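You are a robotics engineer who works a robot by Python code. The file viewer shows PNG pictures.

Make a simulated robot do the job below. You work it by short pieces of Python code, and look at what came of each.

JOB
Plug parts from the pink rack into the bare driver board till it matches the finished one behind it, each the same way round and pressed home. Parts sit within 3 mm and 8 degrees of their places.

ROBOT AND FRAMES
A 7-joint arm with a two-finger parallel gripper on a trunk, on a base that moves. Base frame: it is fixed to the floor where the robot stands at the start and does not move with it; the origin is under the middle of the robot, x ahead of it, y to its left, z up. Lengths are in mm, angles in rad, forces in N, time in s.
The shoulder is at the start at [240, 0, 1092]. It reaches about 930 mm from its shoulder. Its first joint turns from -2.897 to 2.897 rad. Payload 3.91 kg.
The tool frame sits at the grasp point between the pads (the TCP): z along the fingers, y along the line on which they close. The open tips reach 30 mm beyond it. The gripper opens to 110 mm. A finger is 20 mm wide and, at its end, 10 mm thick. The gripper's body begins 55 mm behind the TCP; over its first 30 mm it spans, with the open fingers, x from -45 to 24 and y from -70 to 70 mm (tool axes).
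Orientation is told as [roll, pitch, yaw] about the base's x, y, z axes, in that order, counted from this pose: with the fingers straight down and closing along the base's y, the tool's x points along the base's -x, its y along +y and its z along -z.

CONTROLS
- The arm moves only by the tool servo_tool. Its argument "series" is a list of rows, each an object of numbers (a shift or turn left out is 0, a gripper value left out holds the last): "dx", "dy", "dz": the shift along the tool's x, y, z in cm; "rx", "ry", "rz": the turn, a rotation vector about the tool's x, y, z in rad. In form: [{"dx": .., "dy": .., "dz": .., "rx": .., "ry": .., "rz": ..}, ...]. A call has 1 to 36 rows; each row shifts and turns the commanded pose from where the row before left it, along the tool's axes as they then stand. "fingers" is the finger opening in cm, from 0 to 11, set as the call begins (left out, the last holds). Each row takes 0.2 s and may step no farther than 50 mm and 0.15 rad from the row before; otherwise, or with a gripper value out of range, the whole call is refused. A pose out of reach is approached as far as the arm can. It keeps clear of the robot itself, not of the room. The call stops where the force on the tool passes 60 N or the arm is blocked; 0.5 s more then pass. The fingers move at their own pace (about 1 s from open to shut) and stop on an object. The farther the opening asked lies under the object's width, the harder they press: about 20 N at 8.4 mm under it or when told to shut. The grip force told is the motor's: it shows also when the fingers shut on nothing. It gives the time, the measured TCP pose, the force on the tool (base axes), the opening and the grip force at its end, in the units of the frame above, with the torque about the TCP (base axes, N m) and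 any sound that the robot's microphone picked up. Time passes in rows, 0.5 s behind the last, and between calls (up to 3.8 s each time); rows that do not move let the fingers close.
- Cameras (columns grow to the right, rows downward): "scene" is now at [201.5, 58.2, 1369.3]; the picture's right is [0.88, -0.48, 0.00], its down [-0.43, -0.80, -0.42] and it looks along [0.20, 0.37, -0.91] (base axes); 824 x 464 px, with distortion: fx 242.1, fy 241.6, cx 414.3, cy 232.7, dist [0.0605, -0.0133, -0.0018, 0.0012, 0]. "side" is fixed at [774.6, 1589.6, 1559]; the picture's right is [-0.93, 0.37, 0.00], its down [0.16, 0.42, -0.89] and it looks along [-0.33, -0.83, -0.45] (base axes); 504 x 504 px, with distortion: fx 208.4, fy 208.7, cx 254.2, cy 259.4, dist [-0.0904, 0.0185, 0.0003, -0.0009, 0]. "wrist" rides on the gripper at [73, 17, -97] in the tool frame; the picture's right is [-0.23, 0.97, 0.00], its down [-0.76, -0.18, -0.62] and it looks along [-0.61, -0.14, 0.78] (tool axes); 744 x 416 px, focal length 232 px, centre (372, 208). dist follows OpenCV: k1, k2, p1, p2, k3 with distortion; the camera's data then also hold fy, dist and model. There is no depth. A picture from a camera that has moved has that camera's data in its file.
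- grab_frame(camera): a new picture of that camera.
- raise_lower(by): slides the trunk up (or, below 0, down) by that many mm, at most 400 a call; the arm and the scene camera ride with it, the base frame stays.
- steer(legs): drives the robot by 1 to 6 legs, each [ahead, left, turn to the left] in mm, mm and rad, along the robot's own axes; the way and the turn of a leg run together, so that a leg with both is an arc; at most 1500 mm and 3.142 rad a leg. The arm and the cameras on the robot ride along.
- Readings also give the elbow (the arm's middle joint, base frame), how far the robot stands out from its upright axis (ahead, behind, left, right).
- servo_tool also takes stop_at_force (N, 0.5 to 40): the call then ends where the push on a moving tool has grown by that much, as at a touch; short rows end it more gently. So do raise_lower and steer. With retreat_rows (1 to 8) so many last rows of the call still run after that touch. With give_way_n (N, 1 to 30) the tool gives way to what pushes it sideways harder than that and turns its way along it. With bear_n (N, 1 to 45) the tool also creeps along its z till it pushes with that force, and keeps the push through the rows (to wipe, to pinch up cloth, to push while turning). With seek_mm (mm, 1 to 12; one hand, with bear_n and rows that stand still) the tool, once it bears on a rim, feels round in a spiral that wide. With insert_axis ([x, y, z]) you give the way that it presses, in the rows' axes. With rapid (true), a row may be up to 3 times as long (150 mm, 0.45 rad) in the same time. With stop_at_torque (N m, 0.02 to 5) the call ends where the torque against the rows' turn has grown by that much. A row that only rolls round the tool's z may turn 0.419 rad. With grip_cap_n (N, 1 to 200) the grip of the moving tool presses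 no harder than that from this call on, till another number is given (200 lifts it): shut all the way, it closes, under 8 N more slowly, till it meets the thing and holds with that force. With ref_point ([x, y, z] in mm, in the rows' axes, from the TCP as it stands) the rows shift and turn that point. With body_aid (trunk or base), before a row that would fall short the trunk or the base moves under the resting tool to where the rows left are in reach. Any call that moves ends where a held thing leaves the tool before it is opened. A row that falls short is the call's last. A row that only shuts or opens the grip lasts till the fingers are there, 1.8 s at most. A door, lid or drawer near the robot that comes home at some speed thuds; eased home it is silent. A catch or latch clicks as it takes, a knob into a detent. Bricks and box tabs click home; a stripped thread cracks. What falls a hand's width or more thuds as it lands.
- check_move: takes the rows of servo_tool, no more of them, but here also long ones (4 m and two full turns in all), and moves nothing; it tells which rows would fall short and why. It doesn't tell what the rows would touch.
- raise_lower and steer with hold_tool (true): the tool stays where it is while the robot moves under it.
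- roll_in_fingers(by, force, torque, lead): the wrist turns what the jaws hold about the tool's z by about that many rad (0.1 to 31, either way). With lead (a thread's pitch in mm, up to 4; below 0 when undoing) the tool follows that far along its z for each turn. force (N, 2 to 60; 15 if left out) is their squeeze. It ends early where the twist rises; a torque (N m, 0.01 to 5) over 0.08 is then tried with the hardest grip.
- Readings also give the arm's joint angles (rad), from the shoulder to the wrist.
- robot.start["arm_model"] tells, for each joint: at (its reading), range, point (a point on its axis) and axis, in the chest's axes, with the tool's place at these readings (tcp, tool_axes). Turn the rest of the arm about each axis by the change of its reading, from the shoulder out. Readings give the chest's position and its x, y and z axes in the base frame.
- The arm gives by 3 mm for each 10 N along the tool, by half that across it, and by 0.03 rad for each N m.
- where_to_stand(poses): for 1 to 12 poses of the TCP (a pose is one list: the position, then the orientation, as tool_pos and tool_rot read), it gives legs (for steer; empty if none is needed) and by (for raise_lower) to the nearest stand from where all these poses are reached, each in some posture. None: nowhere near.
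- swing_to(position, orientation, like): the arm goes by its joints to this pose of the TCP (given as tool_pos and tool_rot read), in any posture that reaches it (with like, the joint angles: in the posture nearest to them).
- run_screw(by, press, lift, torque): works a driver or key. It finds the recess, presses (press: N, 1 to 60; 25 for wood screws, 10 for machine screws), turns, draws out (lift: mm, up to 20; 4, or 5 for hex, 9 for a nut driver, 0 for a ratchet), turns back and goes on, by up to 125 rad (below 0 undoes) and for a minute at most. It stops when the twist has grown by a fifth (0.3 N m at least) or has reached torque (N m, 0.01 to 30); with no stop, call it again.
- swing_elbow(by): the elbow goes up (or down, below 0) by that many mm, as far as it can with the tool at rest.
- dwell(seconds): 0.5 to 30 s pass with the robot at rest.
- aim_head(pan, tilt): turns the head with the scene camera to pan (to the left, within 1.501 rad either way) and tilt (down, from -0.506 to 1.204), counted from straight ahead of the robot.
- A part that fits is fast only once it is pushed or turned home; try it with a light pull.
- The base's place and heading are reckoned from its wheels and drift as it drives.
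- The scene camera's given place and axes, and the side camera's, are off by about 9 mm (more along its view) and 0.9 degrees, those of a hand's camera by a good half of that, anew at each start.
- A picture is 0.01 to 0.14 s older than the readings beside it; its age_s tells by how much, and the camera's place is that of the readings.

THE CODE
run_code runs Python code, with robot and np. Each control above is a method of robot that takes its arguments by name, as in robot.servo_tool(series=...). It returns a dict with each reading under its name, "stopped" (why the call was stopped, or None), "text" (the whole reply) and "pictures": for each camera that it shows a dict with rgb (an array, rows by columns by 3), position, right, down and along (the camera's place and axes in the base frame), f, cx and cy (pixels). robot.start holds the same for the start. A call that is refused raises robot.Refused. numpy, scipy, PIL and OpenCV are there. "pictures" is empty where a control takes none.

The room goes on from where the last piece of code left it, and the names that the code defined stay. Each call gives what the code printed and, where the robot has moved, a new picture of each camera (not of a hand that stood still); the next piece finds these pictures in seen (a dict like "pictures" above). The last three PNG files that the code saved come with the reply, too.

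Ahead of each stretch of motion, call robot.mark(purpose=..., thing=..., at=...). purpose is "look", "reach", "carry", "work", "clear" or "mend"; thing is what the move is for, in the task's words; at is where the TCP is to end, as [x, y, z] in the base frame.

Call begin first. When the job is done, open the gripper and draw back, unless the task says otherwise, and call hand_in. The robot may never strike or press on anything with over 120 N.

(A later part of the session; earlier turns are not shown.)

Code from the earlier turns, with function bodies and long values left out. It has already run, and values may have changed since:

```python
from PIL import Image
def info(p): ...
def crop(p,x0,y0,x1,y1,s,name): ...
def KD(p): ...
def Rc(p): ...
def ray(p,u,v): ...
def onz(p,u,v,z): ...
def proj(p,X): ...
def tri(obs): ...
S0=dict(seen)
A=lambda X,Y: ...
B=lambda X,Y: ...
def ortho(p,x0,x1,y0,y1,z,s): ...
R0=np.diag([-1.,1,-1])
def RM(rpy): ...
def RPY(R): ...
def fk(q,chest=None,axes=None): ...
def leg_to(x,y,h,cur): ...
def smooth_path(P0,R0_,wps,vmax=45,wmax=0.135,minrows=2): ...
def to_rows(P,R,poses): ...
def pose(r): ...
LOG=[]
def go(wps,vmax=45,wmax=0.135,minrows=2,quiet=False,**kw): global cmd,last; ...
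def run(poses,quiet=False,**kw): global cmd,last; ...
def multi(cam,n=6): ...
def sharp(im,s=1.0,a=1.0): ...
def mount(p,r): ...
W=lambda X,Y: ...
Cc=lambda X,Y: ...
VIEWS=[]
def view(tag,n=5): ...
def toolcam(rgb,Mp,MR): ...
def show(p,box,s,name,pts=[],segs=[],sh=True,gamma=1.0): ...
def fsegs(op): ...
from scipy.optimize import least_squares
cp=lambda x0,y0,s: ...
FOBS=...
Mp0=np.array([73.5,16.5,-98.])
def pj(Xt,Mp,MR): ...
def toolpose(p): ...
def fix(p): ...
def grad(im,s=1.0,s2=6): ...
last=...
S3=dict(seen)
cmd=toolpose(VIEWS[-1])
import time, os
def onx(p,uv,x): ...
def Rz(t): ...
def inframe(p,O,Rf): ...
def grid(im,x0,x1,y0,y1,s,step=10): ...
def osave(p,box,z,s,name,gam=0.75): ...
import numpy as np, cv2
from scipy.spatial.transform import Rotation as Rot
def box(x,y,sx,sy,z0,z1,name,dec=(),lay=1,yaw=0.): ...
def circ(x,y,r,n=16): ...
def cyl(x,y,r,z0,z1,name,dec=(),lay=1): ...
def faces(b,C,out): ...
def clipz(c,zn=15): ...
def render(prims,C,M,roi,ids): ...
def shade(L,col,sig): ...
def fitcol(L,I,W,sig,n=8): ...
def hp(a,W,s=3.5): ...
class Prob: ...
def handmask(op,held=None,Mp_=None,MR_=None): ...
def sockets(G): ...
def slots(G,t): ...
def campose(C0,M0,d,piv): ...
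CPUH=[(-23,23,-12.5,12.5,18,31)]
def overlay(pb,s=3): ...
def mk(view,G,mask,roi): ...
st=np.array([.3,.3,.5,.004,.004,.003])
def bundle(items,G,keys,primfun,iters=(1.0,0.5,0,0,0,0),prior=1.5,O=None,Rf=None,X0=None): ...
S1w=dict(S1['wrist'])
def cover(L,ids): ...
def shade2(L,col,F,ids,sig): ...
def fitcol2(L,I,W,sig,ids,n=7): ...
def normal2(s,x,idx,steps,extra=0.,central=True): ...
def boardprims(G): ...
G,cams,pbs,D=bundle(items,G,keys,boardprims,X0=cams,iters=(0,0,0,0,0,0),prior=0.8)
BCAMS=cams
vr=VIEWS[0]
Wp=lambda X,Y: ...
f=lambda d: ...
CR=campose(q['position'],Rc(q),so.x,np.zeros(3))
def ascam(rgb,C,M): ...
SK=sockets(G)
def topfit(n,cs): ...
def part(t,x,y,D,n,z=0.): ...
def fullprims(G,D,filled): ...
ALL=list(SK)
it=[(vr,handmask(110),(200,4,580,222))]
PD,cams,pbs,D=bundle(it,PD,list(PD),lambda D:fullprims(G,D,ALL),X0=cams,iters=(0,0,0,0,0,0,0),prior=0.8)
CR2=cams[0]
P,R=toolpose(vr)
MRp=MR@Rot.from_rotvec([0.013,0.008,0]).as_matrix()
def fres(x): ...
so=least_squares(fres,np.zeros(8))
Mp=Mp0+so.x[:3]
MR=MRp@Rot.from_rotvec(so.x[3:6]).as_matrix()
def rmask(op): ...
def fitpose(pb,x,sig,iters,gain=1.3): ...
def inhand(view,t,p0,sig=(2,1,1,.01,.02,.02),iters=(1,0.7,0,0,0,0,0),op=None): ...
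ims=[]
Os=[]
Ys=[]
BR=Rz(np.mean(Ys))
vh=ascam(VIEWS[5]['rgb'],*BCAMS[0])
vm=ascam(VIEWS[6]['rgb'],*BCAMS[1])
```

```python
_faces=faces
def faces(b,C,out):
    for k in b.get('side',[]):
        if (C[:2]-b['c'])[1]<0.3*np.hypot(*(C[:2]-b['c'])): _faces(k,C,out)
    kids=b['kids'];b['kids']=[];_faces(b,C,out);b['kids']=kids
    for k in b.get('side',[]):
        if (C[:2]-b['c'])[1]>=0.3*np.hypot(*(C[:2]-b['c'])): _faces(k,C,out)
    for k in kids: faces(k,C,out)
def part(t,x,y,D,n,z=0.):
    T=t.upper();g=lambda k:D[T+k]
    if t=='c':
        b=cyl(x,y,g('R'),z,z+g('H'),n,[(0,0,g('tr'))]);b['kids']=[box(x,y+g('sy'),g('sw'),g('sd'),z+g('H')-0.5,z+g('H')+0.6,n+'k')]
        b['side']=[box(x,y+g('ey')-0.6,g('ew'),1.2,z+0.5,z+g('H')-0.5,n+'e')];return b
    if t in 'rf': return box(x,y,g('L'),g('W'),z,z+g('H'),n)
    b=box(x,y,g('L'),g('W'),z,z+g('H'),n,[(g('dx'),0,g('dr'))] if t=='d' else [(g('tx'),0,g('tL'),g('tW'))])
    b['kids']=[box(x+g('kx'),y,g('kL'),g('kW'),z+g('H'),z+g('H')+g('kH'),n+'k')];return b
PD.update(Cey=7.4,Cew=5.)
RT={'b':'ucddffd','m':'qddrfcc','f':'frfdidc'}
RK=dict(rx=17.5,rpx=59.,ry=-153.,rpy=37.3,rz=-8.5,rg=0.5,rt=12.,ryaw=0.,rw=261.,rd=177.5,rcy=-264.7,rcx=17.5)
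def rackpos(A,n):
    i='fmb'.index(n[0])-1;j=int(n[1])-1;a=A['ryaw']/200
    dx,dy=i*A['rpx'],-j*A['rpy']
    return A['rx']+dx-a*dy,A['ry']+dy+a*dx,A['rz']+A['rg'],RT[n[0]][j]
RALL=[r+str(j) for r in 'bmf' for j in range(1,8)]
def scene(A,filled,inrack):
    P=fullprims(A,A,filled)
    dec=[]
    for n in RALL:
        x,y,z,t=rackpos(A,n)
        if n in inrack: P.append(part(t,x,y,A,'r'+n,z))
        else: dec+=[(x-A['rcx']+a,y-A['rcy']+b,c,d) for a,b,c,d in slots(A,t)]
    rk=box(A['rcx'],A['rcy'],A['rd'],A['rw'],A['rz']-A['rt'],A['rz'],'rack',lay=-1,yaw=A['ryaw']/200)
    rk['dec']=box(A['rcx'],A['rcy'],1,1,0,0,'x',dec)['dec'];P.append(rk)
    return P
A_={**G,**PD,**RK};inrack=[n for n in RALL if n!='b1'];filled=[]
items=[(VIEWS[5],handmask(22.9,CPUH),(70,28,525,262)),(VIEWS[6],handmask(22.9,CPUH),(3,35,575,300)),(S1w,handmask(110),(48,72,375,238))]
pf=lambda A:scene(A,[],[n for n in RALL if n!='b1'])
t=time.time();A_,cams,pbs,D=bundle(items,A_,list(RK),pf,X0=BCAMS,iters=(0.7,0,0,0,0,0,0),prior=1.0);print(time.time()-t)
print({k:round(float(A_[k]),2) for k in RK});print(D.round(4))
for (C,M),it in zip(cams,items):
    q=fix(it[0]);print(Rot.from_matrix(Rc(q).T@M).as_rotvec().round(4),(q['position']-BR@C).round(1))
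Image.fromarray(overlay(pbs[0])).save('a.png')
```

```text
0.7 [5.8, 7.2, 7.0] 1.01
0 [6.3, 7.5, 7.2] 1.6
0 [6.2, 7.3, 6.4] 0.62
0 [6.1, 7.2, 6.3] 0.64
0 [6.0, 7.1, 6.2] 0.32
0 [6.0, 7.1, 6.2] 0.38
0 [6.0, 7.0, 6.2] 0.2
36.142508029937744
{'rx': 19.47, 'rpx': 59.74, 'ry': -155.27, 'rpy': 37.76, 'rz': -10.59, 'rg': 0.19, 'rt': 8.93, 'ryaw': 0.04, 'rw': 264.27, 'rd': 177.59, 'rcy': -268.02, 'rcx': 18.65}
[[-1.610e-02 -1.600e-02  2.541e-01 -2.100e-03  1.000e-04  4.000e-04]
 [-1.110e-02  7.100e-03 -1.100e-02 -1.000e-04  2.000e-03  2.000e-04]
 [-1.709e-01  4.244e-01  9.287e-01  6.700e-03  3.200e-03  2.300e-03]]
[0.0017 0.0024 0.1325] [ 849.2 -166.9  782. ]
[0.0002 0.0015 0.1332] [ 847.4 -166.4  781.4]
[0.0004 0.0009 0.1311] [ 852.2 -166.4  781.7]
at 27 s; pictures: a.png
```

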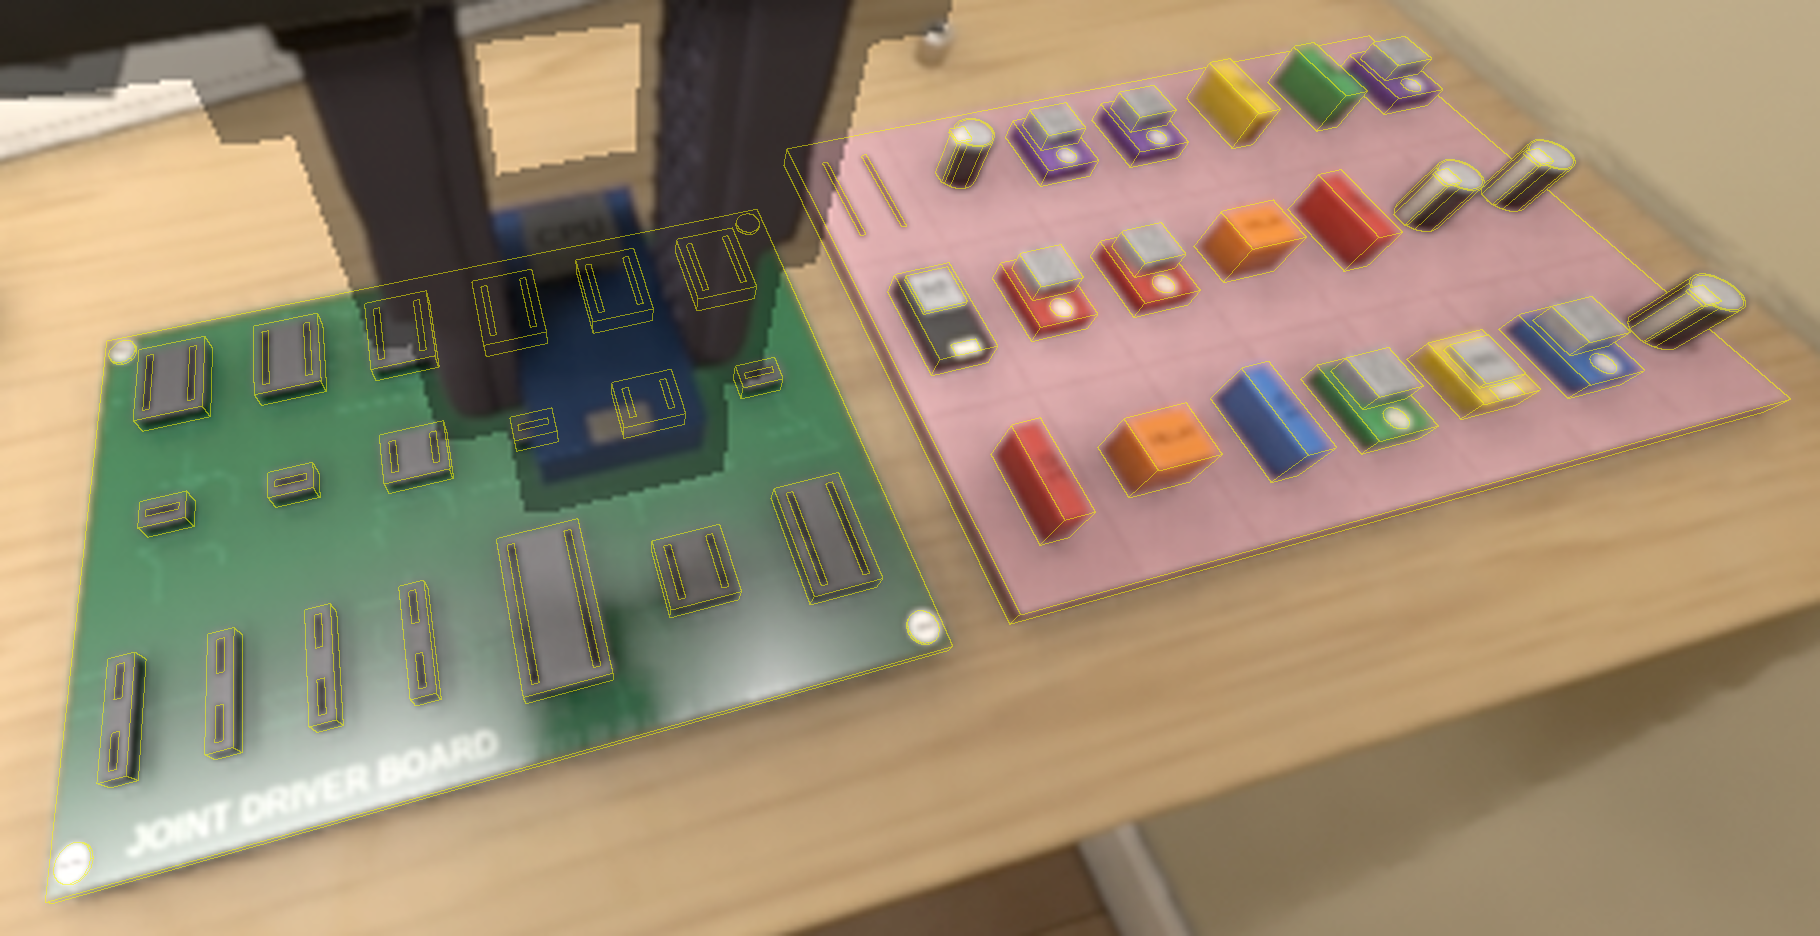

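```python
BO=np.array([848.2,-166.6,781.7]);BR=Rz(0.1329)
def heldboxes(t,p):
    T=t.upper();A=A_
    L,W_=(2*A['CR'],2*A['CR']+3) if t=='c' else (A[T+'L'],A[T+'W'])
    H=A[T+'H']+A.get(T+'kH',0)
    return [(-p[0]-L/2-1,-p[0]+L/2+1,-W_/2-1,W_/2+1,-p[2]-H,-p[2]+1),(-p[0]-L/2+2,-p[0]+L/2-2,-W_/2+1,W_/2-1,-p[2],-p[2]+7)]
def hand_from_cam(C,M):
    Rt=M.T@MR;return C-Rt@Mp,Rt@R0
def cam_from_hand(P,Rh):
    Rt=Rh@R0;return P+Rt@Mp,MR@Rt.T
def reading_hand(view):
    P1,R1=toolpose(view);P2,R2=pose(view['r'])
    R=Rot.from_matrix([R1,R2]).mean().as_matrix()
    return BR.T@((P1+P2)/2-BO),BR.T@R@R0
def locate(view,held=None,roi=(130,20,640,275),iters=(1.2,0.7,0,0,0,0),skip=()):
    P0,Rh0=reading_hand(view);C0,M0=cam_from_hand(P0,Rh0);piv=P0+[0,0,-35]
    prs=scene(A_,filled,inrack);mask=handmask(view['r']['opening'],heldboxes(*held) if held else None)
    pb=Prob(view['rgb'],mask,roi,lambda x:(prs,*campose(C0,M0,x,piv)))
    x=fitpose(pb,np.zeros(6),(2,2,2,.003,.003,.003),iters)
    C,M=campose(C0,M0,x,piv);P,Rh=hand_from_cam(C,M)
    view.update(cam=(C,M),hand=(P,Rh),mask=mask,filled=list(filled),inrack=list(inrack))
    print(' hand',P.round(2),Rot.from_matrix(Rh).as_rotvec().round(4),'vs reading',(P-P0).round(1),x[3:].round(4),'rms %.1f'%pb.rms,'last',np.abs(pb.laststep[:3]).max().round(2))
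    return P,Rh,pb
def world(P,Rh=np.eye(3)): return BO+BR@np.array(P,float),BR@Rh@R0
def sethand(P,Rh):
    global cmd
    cmd=world(P,Rh)
SK=sockets(A_)
hp_=np.array([0.1,-0.1,-30.9]);hR=Rz(0.008)
P,Rh,pb=locate(VIEWS[6],('u',hp_));sethand(P,Rh)
Rt=hR.T;tgt=np.array([SK['F5'][0],SK['F5'][1],12.])-Rt@hp_
robot.mark(purpose="carry", thing="blue CPU module", at=list(world(tgt)[0]))
print('target',tgt)
r=go([world(tgt,Rt)],vmax=12,quiet=True)
w=view('F5_hover');P,Rh,pb=locate(w,('u',hp_));print('part',(P+Rh@hp_-[*SK['F5'][:2],0]).round(2),Rot.from_matrix(Rh@hR).as_rotvec().round(4))
Image.fromarray(overlay(pb)).save('a.png')
```

```text
hand [-37.44 -13.52  68.54] [ 0.0014  0.0001 -0.0067] vs reading [ 1.4 -0.1  1.1] [-0.0001 -0.0028 -0.    ] rms 6.9 last 0.02
target [-39.58604517 -12.79627345  42.9       ]
rows 4 pos [810.3, -185.4, 822.8] rot [0.002, 0.003, 0.126] err [-0.4 -0.9 -1.8] [0.0016 0.0032 0.0011] F [-0.5, 0.9, -0.2] T [0.01, -0.01, 0.02] open 22.9 20.2 stop None
 hand [-39.38 -13.96  43.33] [ 0.0018  0.002  -0.0068] vs reading [ 0.8 -0.1  1.7] [-0.0004 -0.0012 -0.    ] rms 7.6 last 0.01
part [ 0.14 -1.11 12.43] [0.0018 0.002  0.0012]
at 29 s; pictures: scene, wrist, side
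```

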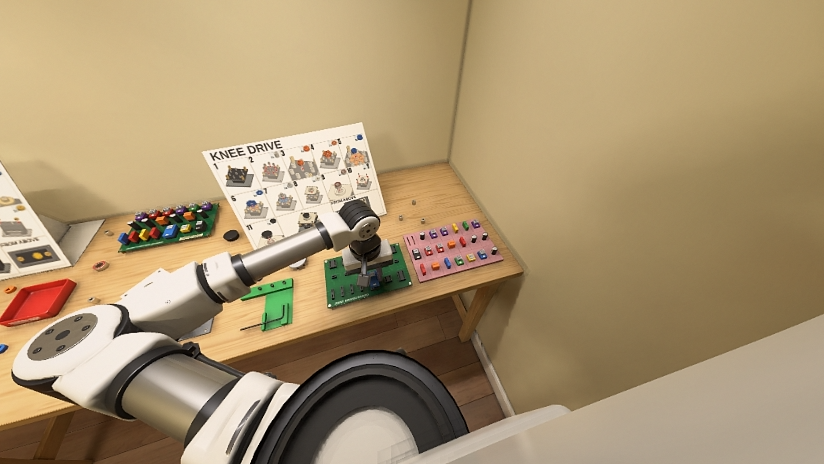

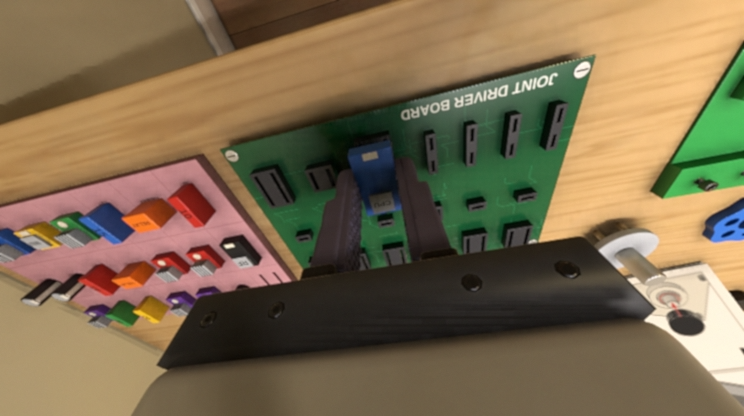

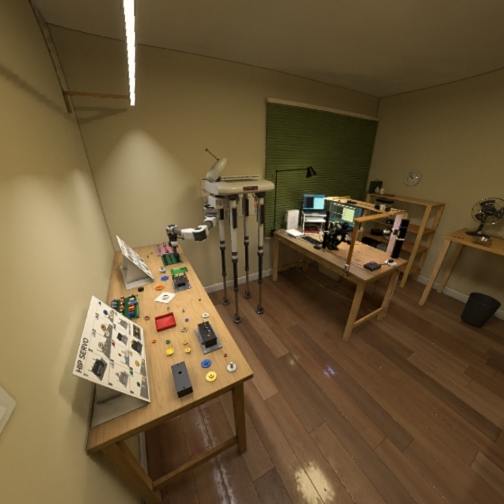

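```python
print(last['joint angles'],LOG[-2]['joint angles'])
def report(w,n,held,hR=np.eye(3),name='a.png'):
    P,Rh,pb=locate(w,held)
    e=P+Rh@held[1]-[*SK[n][:2],0];print(' part vs socket',e.round(2),Rot.from_matrix(Rh@hR).as_rotvec().round(4))
    if name:
        o=overlay(pb);Image.fromarray(o).resize((o.shape[1]*5//8,o.shape[0]*5//8),Image.LANCZOS).save(name)
    return P,Rh,e
sethand(P,Rh)
tgt=np.array([SK['F5'][0],SK['F5'][1],4.5])-Rh@hp_
robot.mark(purpose="work", thing="plug CPU module into its socket", at=list(world(tgt)[0]))
r=run([world([tgt[0],tgt[1],P[2]-2],Rh),world([tgt[0],tgt[1],P[2]-4],Rh),world([tgt[0],tgt[1],P[2]-6],Rh),world(tgt,Rh)],stop_at_force=3)
w=view('F5_touch');P,Rh,e=report(w,'F5',('u',hp_),hR)
```

```text
[-1.087, 1.515, 1.693, 2.3, 1.691, 1.518, 1.913] [-1.087, 1.541, 1.627, 2.304, 1.628, 1.552, 1.915]
rows 4 pos [809.8, -184.5, 817.1] rot [0.002, 0.001, 0.126] err [-0.9  0.1 -0. ] [ 0.0004 -0.0009 -0.0001] F [-0.1, 1.4, 1.6] T [0.01, -0.01, -0.01] open 22.9 20.4 stop None
clock: 30.0
tool_pos: [809.8, -184.5, 817.1]
tool_rot: [0.002, 0.001, 0.126]
wrist_force: [-0.1, 1.4, 1.6]
ft_torque: [0.01, -0.01, -0.01]
opening: 22.9
grip_force: 20.4
joint angles: [-1.089, 1.51, 1.712, 2.299, 1.709, 1.51, 1.915]
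elbow: [617.5, 119.5, 1048.3]
joints allow a turn about the tool's z of: [1.047, -5.061]
trunk travel left (down, up): [-591.0, 91.0]
robot x, y, heading: [218.6, -232.0, 0.123]
stands out: [640.0, 340.0, 364.0, 340.0]
chest position: [357.3, -215.1, 1077.5]
chest axes: [[0.9931, 0.117, 0.0002], [-0.117, 0.9931, 0.0], [-0.0002, 0.0, 1.0]]
head pan, tilt: [-0.298, 0.85]
 hand [-39.63 -12.96  36.97] [ 0.0021  0.0006 -0.0067] vs reading [ 0.4 -1.   1.7] [-0.0001 -0.0007 -0.0006] rms 7.3 last 0.01
 part vs socket [-0.07 -0.1   6.07] [0.0021 0.0006 0.0013]
at 30 s; pictures: scene, wrist, side, a.png
```

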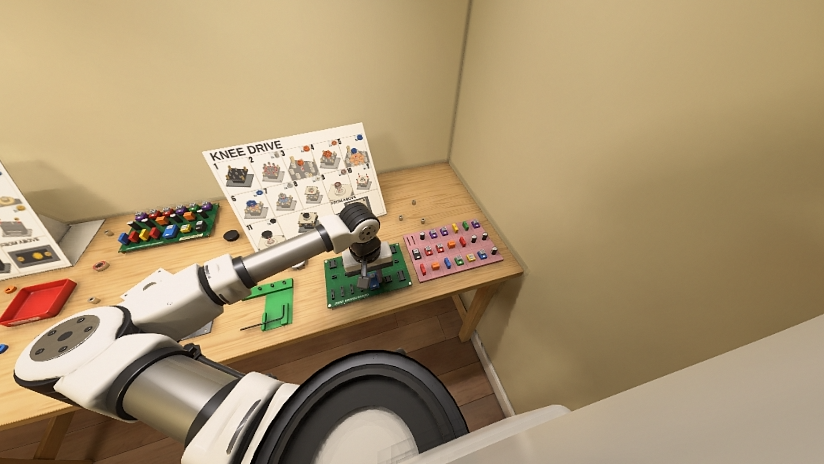

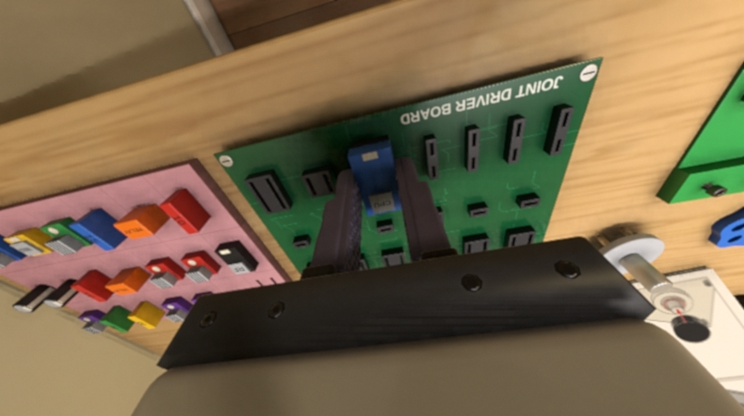

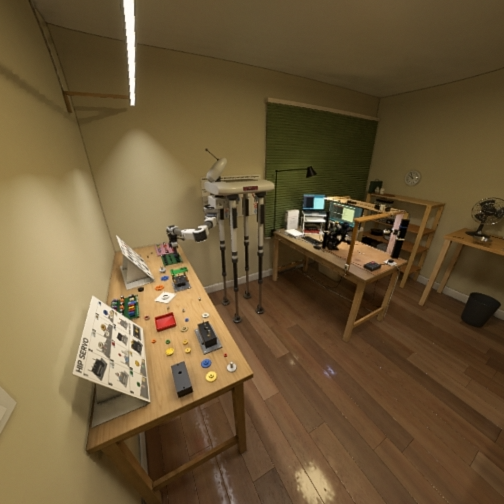

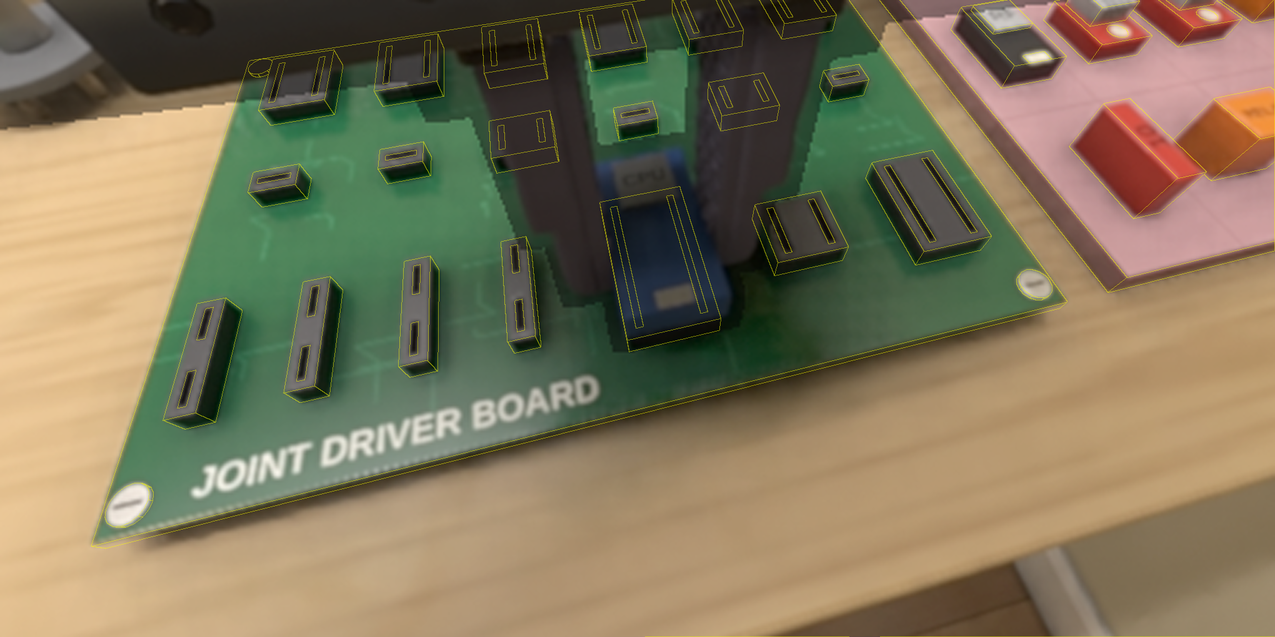

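```python
sethand(P,Rh)
r=run([world(P+[0,0,-2*k],Rh) for k in range(1,6)],stop_at_force=10)
w=view('F5_push');P,Rh,e=report(w,'F5',('u',hp_),hR,None)
p,Rp,pb=inhand(w,'u',hp_);print('in hand',p.round(2),Rot.from_matrix(Rp).as_rotvec().round(3))
crop(sharp(w['rgb'])[::-1,::-1],744-460,416-240,744-290,416-110,7,'a.png')
```

```text
rows 5 pos [809.7, -185.1, 810.9] rot [0.004, -0.002, 0.128] err [-0.9 -0.4  2.2] [ 0.0023 -0.0024  0.0018] F [2.7, 2.0, 11.6] T [0.05, 0.0, -0.03] open 22.9 20.3 stop None
clock: 31.2
tool_pos: [809.7, -185.1, 810.9]
tool_rot: [0.004, -0.002, 0.128]
wrist_force: [2.7, 2.0, 11.6]
ft_torque: [0.05, 0.0, -0.03]
opening: 22.9
grip_force: 20.3
joint angles: [-1.087, 1.504, 1.728, 2.297, 1.728, 1.501, 1.913]
elbow: [613.6, 119.0, 1045.1]
joints allow a turn about the tool's z of: [1.047, -5.061]
trunk travel left (down, up): [-591.0, 91.0]
robot x, y, heading: [218.7, -232.0, 0.123]
stands out: [640.0, 340.0, 364.0, 340.0]
chest position: [356.8, -216.3, 1077.0]
chest axes: [[0.9931, 0.1171, 0.0005], [-0.1171, 0.9931, -0.0001], [-0.0005, 0.0, 1.0]]
head pan, tilt: [-0.298, 0.85]
heard: snap
 hand [-39.35 -13.05  31.36] [ 0.0036 -0.0035 -0.0061] vs reading [ 0.6 -0.1  2.3] [ 0.0005 -0.0017 -0.0014] rms 7.5 last 0.04
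 part vs socket [ 0.34 -0.14  0.46] [ 0.0036 -0.0035  0.0019]
in hand [ 3.000e-02 -2.300e-01 -3.016e+01] [-0.003 -0.     0.01 ]
at 31 s; pictures: scene, wrist, side, a.png
```

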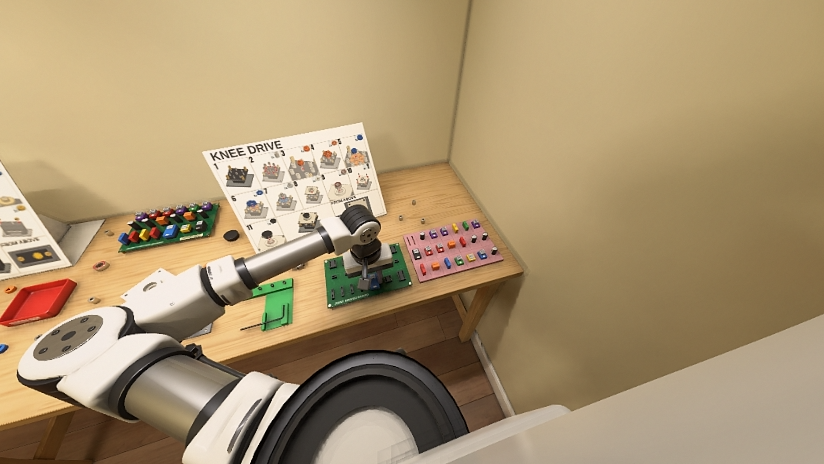

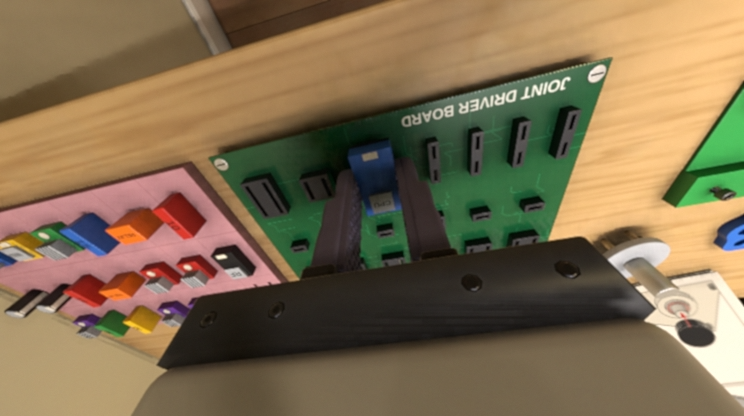

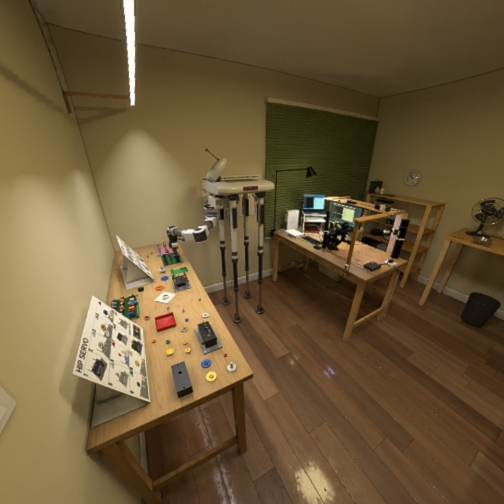

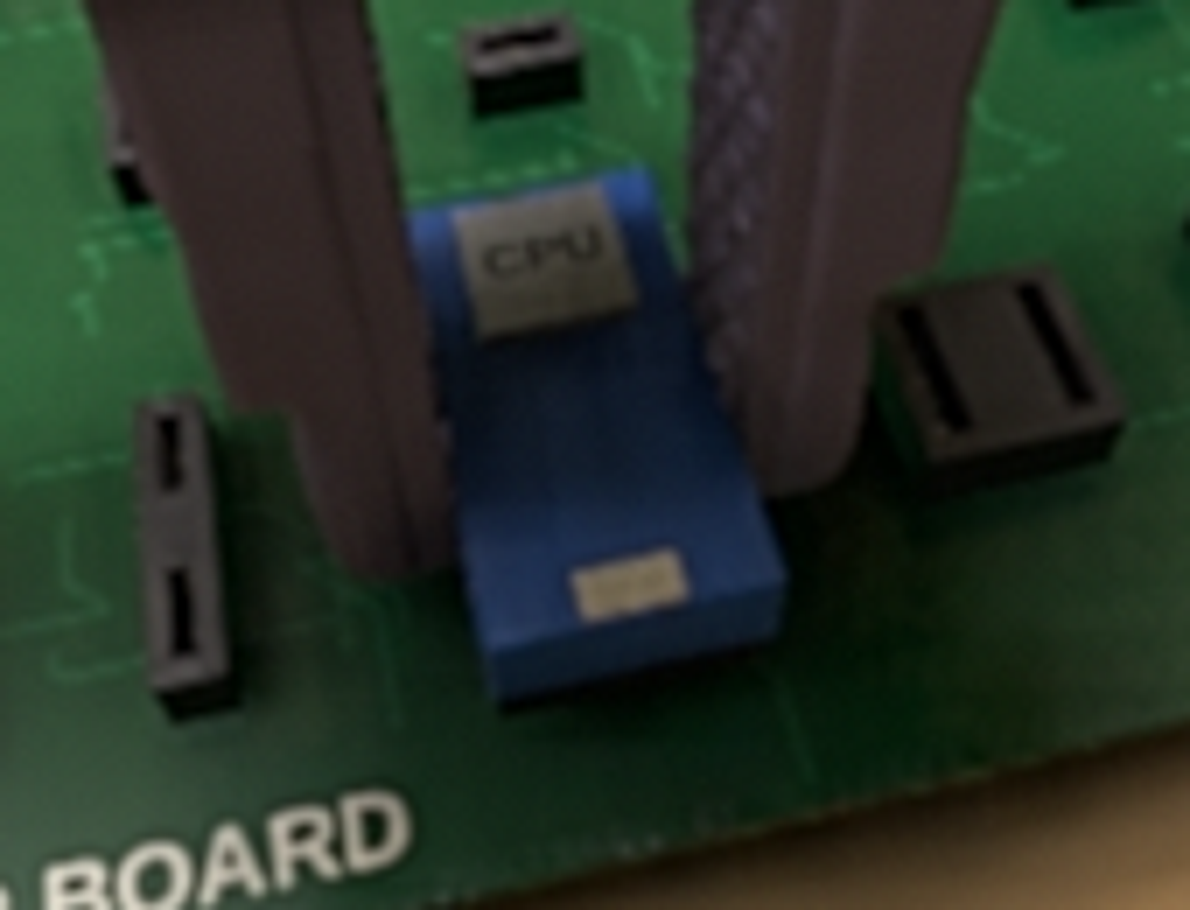

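```python
sethand(P,Rh)
r=run([world(P+[0,0,-1.2*k],Rh) for k in range(1,3)],quiet=True)
print([l for l in r['text'].split('\n') if 'heard' in l])
w=view('F5_push2');P,Rh,e=report(w,'F5',('u',hp_),hR,None)
p,Rp,pb=inhand(w,'u',hp_);print('in hand',p.round(2),Rot.from_matrix(Rp).as_rotvec().round(3),(P+Rh@p).round(2))
```

```text
rows 2 pos [809.8, -185.0, 810.8] rot [0.002, 0.0, 0.126] err [-1.1 -0.2  0.1] [-0.002   0.0032 -0.0008] F [2.4, 0.3, 18.6] T [-0.01, 0.04, 0.0] open 22.9 19.9 stop None
[]
 hand [-39.28 -12.97  30.79] [ 0.0018 -0.0017 -0.0065] vs reading [ 0.5 -0.   1.8] [ 0.0004 -0.0017 -0.0006] rms 7.3 last 0.03
 part vs socket [ 0.36 -0.12 -0.11] [ 0.0017 -0.0017  0.0015]
in hand [  0.05  -0.23 -30.17] [-0.     0.     0.008] [-39.18 -13.15   0.62]
at 32 s; pictures: scene, wrist, side
```

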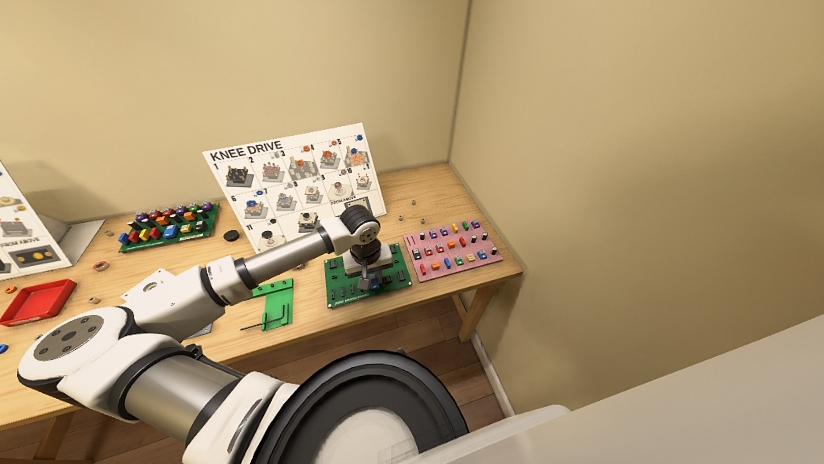

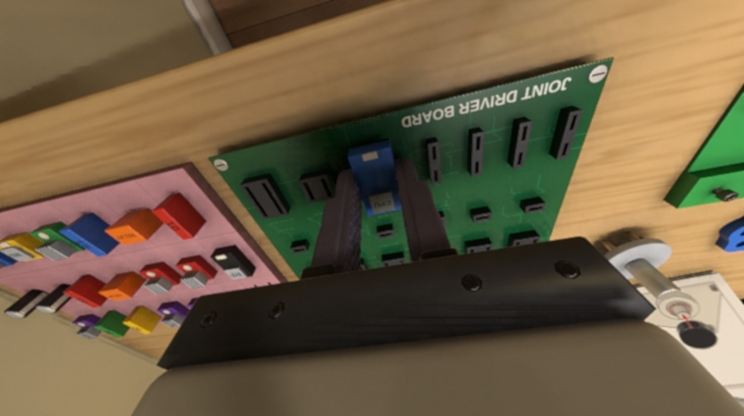

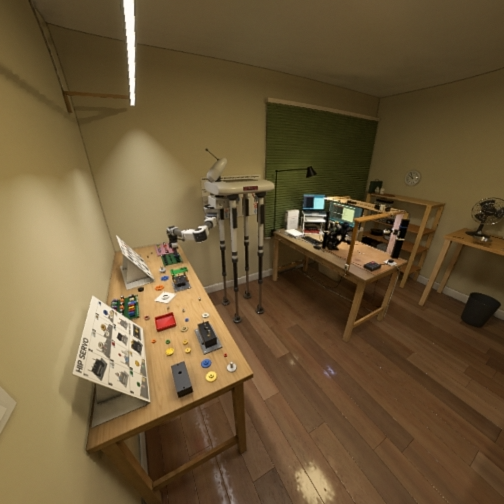

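```python
vh=ascam(VIEWS[5]['rgb'],*cams[0])
crop(VIEWS[5]['rgb'],0,0,330,300,4.5,'a.png')
crop(S3['scene'],430,140,570,420,4.5,'b.png')
tc=toolcam(VIEWS[5]['rgb'],Mp,MR)
for uv in [(159,366),(166,369),(197,295),(583,237),(655,310),(646,318),(744,410),(133,415)]: print(uv,onx(tc,uv,24).round(1))
```

```text
(159, 366) [ 24.  -51.1 -74.7]
(166, 369) [ 24.  -48.5 -75.5]
(197, 295) [ 24.  -53.  -56.1]
(583, 237) [ 24.   53.2 -56.3]
(655, 310) [ 24.   53.1 -74.4]
(646, 318) [ 24.   50.7 -75.5]
(744, 410) [ 24.   52.  -88.1]
(133, 415) [ 24.  -50.1 -83.6]
at 32 s; pictures: a.png, b.png
```

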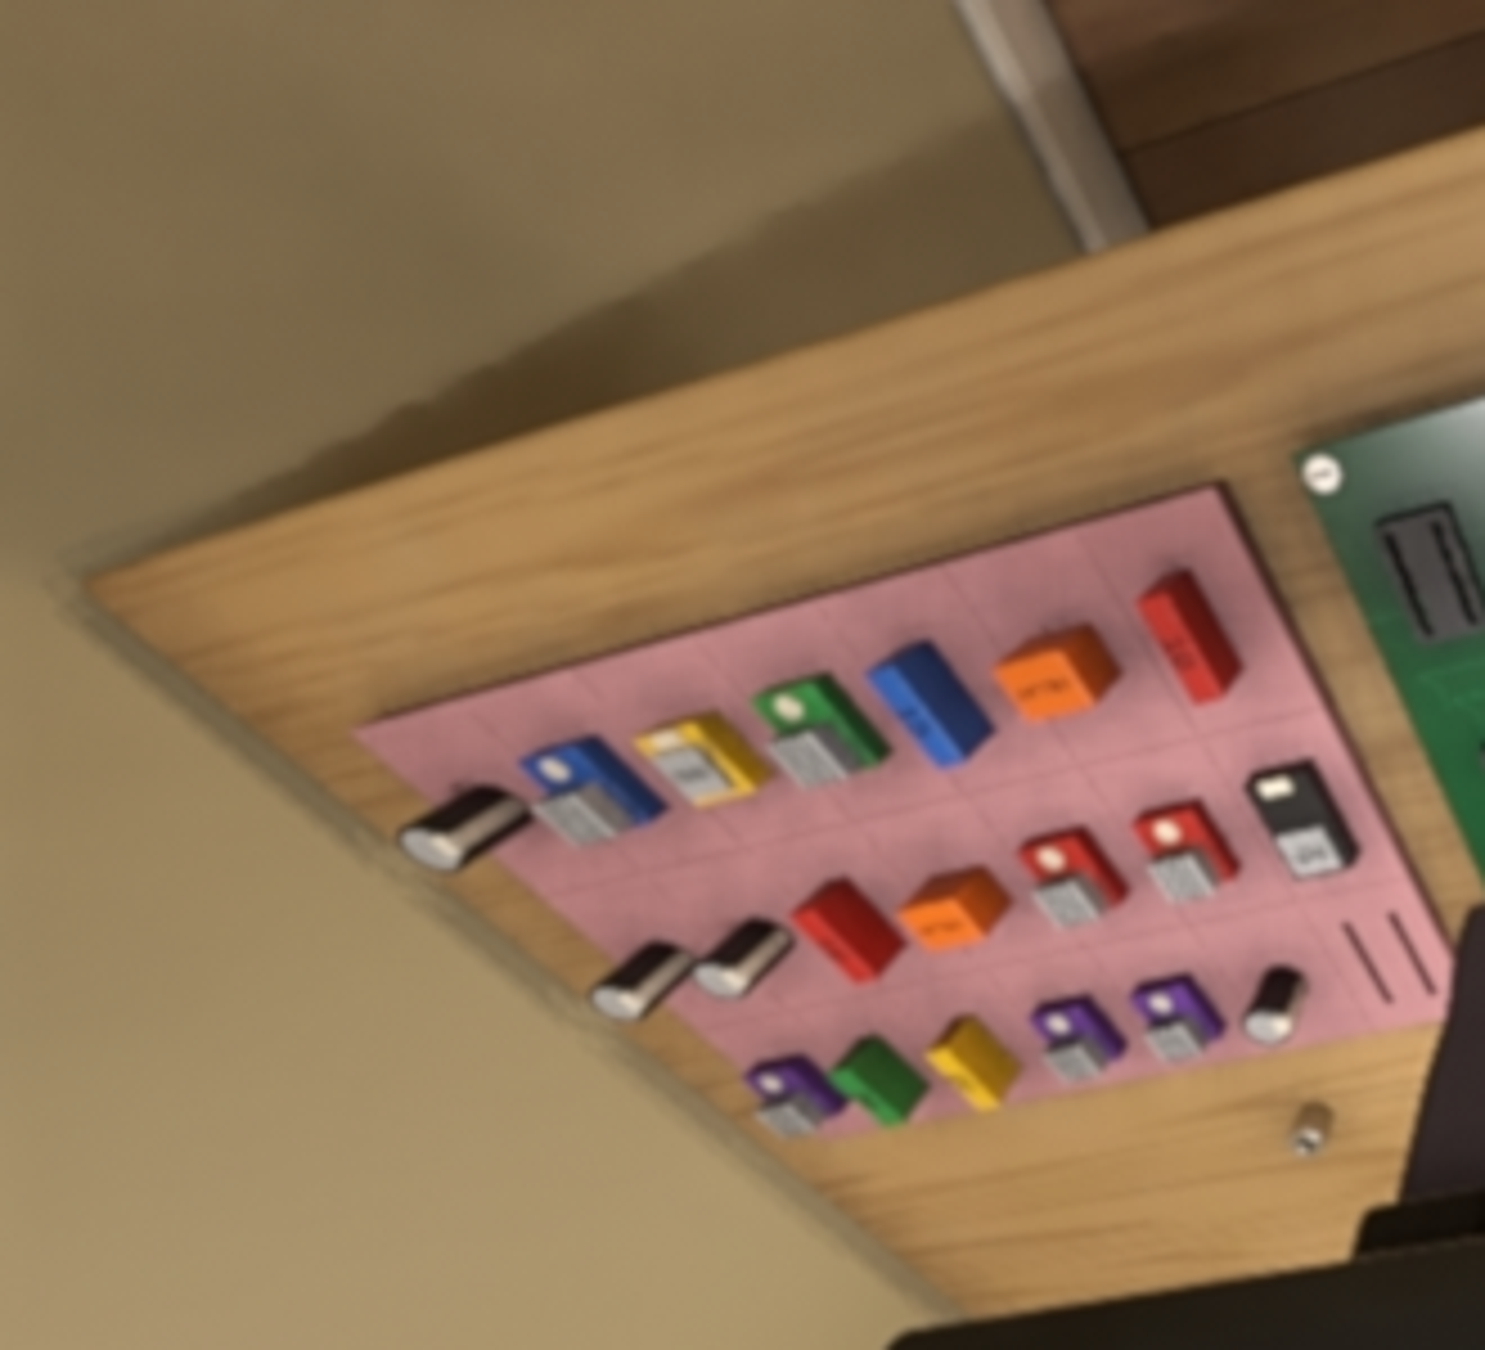

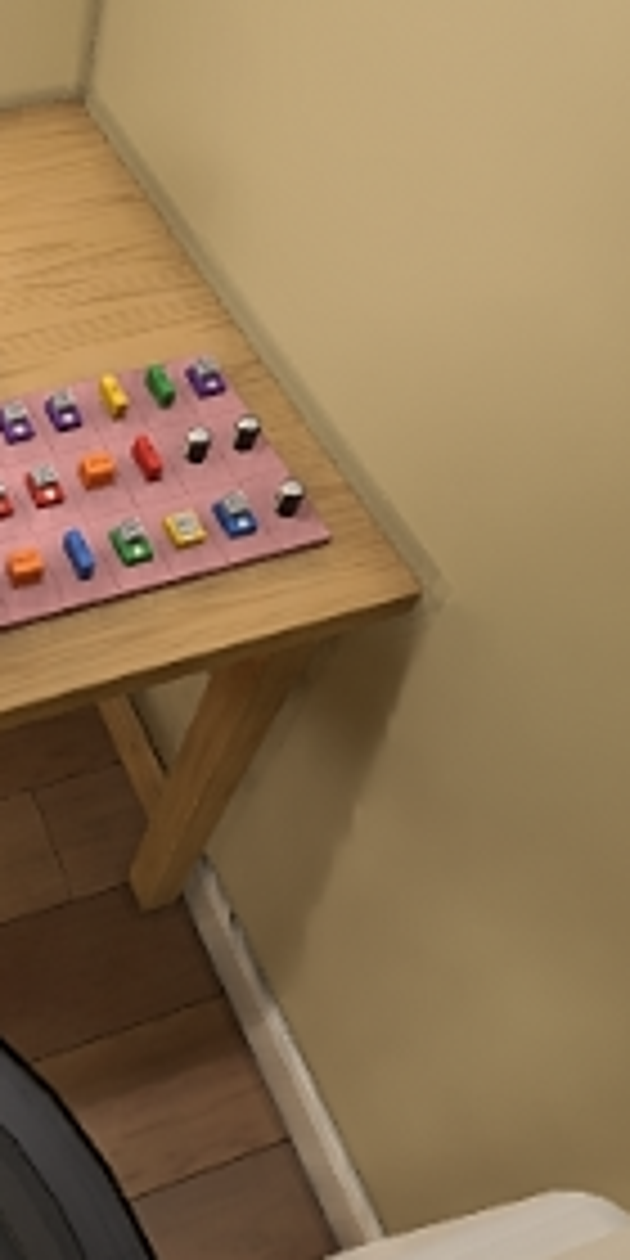

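```python
a=cp(0,0,4.5)
for xy in [(82,582),(560,985),(960,1310)]: print('table edge',onz(vh,*a(*xy),-23).round(1))
for xy in [(1047,0),(1152,228)]: print('skirting foot',onz(vh,*a(*xy),-781.7).round(1))
for xy in [(955,0),(1090,250)]: print('skirting top',[onz(vh,*a(*xy),-781.7+h).round(1) for h in (80,100)])
print(rackpos(A_,'m7'))
crop(S0['scene'],490,150,660,330,6,'a.png');crop(S3['scene'],310,130,410,280,7,'b.png')
print(fk(last['joint angles'],last['chest position'],last['chest axes'])[2].round())
```

```text
table edge [-118.4 -442.2  -23. ]
table edge [  27.  -446.7  -23. ]
table edge [ 239.3 -446.7  -23. ]
skirting foot [-276.4 -437.7 -781.7]
skirting foot [-133.1 -438.7 -781.7]
skirting top [array([-278.8, -465.2, -701.7]), array([-275.4, -455.8, -681.7])]
skirting top [array([-130.6, -459.3, -701.7]), array([-130.3, -449.9, -681.7])]
(np.float64(19.51095421419633), np.float64(-381.84285632057407), np.float64(-10.399051151848038), 'c')
[[ 456. -205. 1177.]
 [ 456. -205. 1077.]
 [ 494. -104. 1070.]
 [ 616.  118. 1048.]
 [ 699.   32. 1034.]
 [ 811. -185. 1016.]
 [ 811. -185.  946.]]
at 32 s; pictures: a.png, b.png
```

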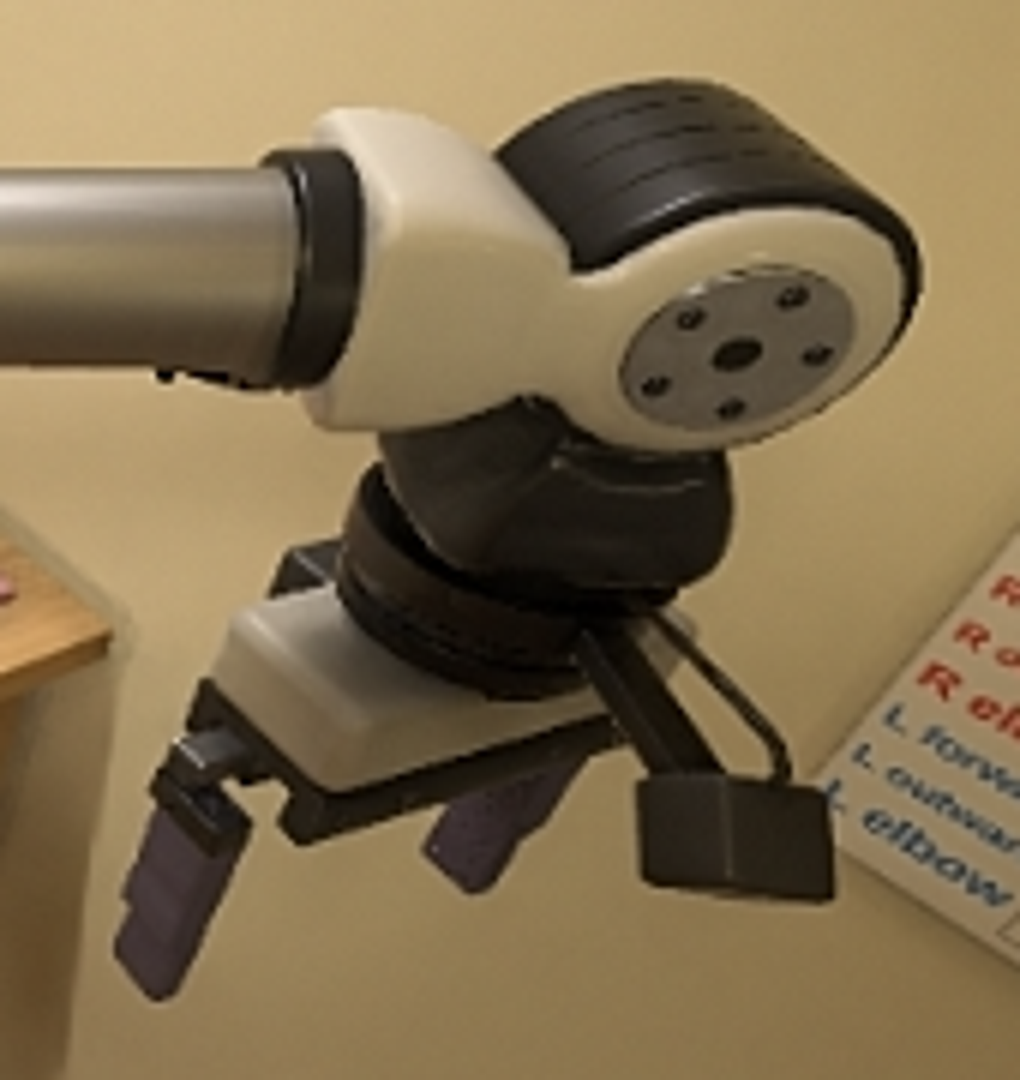

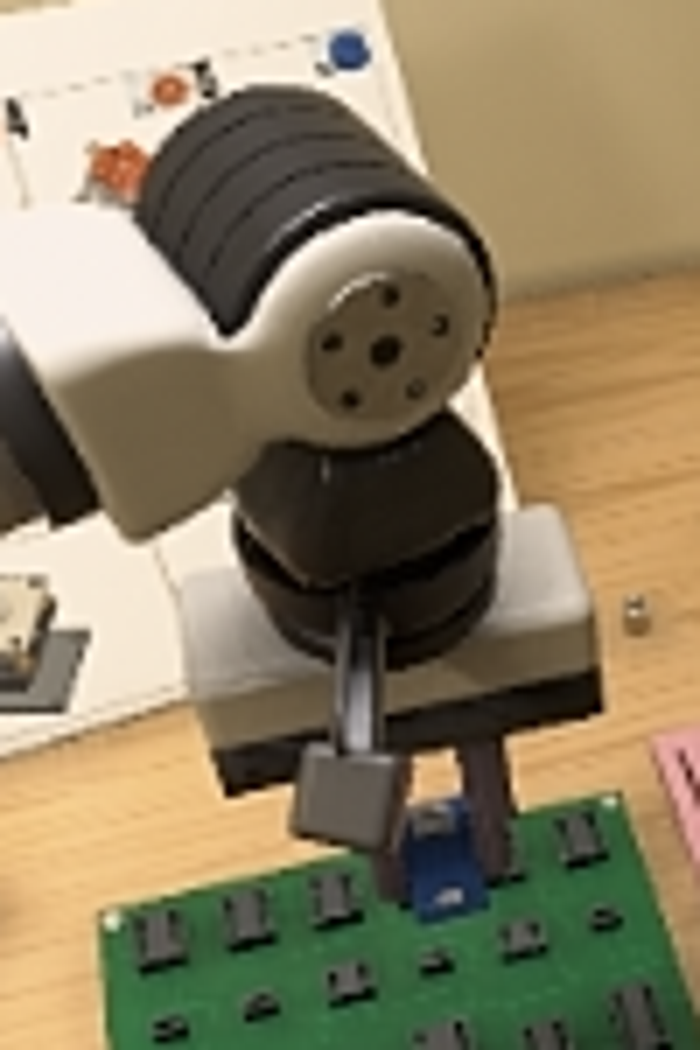

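```python
def cur():
    return BR.T@(cmd[0]-BO),BR.T@cmd[1]@R0
def arc(P0,P1,zs,vmax=46,acc=13,v0=7,v1=5,lift=22):
    """straight up to zs, a rounded bow, straight down; rows with eased speed"""
    P0=np.array(P0,float);P1=np.array(P1,float)
    a=np.r_[P0[:2],max(zs,P0[2])];b=np.r_[P1[:2],max(zs,P1[2])];t=np.linspace(0,1,200)[:,None]
    up=np.array([0,0,lift]);bz=(1-t)**3*a+3*(1-t)**2*t*(a+up)+3*(1-t)*t*t*(b+up)+t**3*b
    pts=np.vstack([P0,bz,P1]);s=np.r_[0,np.cumsum(np.linalg.norm(np.diff(pts,axis=0),axis=1)+1e-9)]
    L=s[-1];g=np.linspace(0,L,600);sa,sb=s[1],s[-2]
    v=np.minimum.reduce([np.full_like(g,vmax),np.sqrt(v0**2+2*acc*g),np.sqrt(v1**2+2*acc*0.6*(L-g)),
        np.sqrt(17**2+2*acc*np.abs(g-sa-6)),np.sqrt(11**2+2*acc*np.abs(g-sb))])
    T=np.r_[0,np.cumsum(np.diff(g)/((v[1:]+v[:-1])/2))];n=int(np.ceil(T[-1]))
    ss=np.interp(np.arange(1,n+1)/n*T[-1],T,g)
    return [np.array([np.interp(x,s,pts[:,k]) for k in range(3)]) for x in ss]
def withrot(pts,Ra,Rb):
    d=Rot.from_matrix(Rb@Ra.T).as_rotvec();n=len(pts)
    return [world(p,Rot.from_rotvec(d*np.clip((i+1-0.25*n)/(0.45*n),0,1)).as_matrix()@Ra) for i,p in enumerate(pts)]
def heard(r): return [l for l in r['text'].split('\n') if 'heard' in l]
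Pt,Rt_=VIEWS[-3]['hand'];print(VIEWS[-3]['tag']);sethand(Pt+[0,0,-12.9],Rt_)
filled=['F5']
Pc,Rc_=cur();Pa=np.r_[Pc[:2],P[2]+0.3]
x,y,z,t=rackpos(A_,'b3');tgt=np.array([x,y,z+30+17+8])
robot.mark(purpose="clear", thing="blue CPU module", at=list(world(Pa+[0,0,35])[0]))
r=run([world(Pa,Rc_),world(Pa,Rc_)],quiet=True,fingers=2.8)
robot.mark(purpose="reach", thing="purple driver in the pink rack", at=list(world(tgt)[0]))
r=run(withrot(arc(Pa,tgt,60),Rc_,np.eye(3)),quiet=True)
w=view('b3_hover');P,Rh,pb=locate(w,None,roi=(60,20,700,275));print('target',tgt)
def small(pb,name='a.png',k=0.62):
    o=overlay(pb);Image.fromarray(o).resize((int(o.shape[1]*k),int(o.shape[0]*k)),Image.LANCZOS).save(name)
small(pb)
```

```text
F5_touch
rows 2 pos [810.3, -186.1, 811.2] rot [0.002, 0.0, 0.126] err [-0.3 -1.4 -1.6] [ 0.     -0.0006 -0.0002] F [-0.1, 0.0, -0.6] T [-0.02, 0.03, 0.05] open 28.0 0.1 stop None
rows 11 pos [955.1, -385.5, 824.0] rot [-0.005, 0.001, 0.137] err [-2.2 -0.6 -2.3] [-0.0051  0.0003  0.0041] F [-0.1, 0.6, 0.9] T [-0.04, 0.01, -0.01] open 28.0 0.1 stop None
 hand [  78.17 -230.48   43.09] [-0.0104 -0.0036 -0.0007] vs reading [1.1 0.5 0.5] [-0.0059 -0.005  -0.005 ] rms 13.5 last 0.16
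target [  79.21988185 -230.78523885   44.60094885]
at 36 s; pictures: scene, wrist, side, a.png
```

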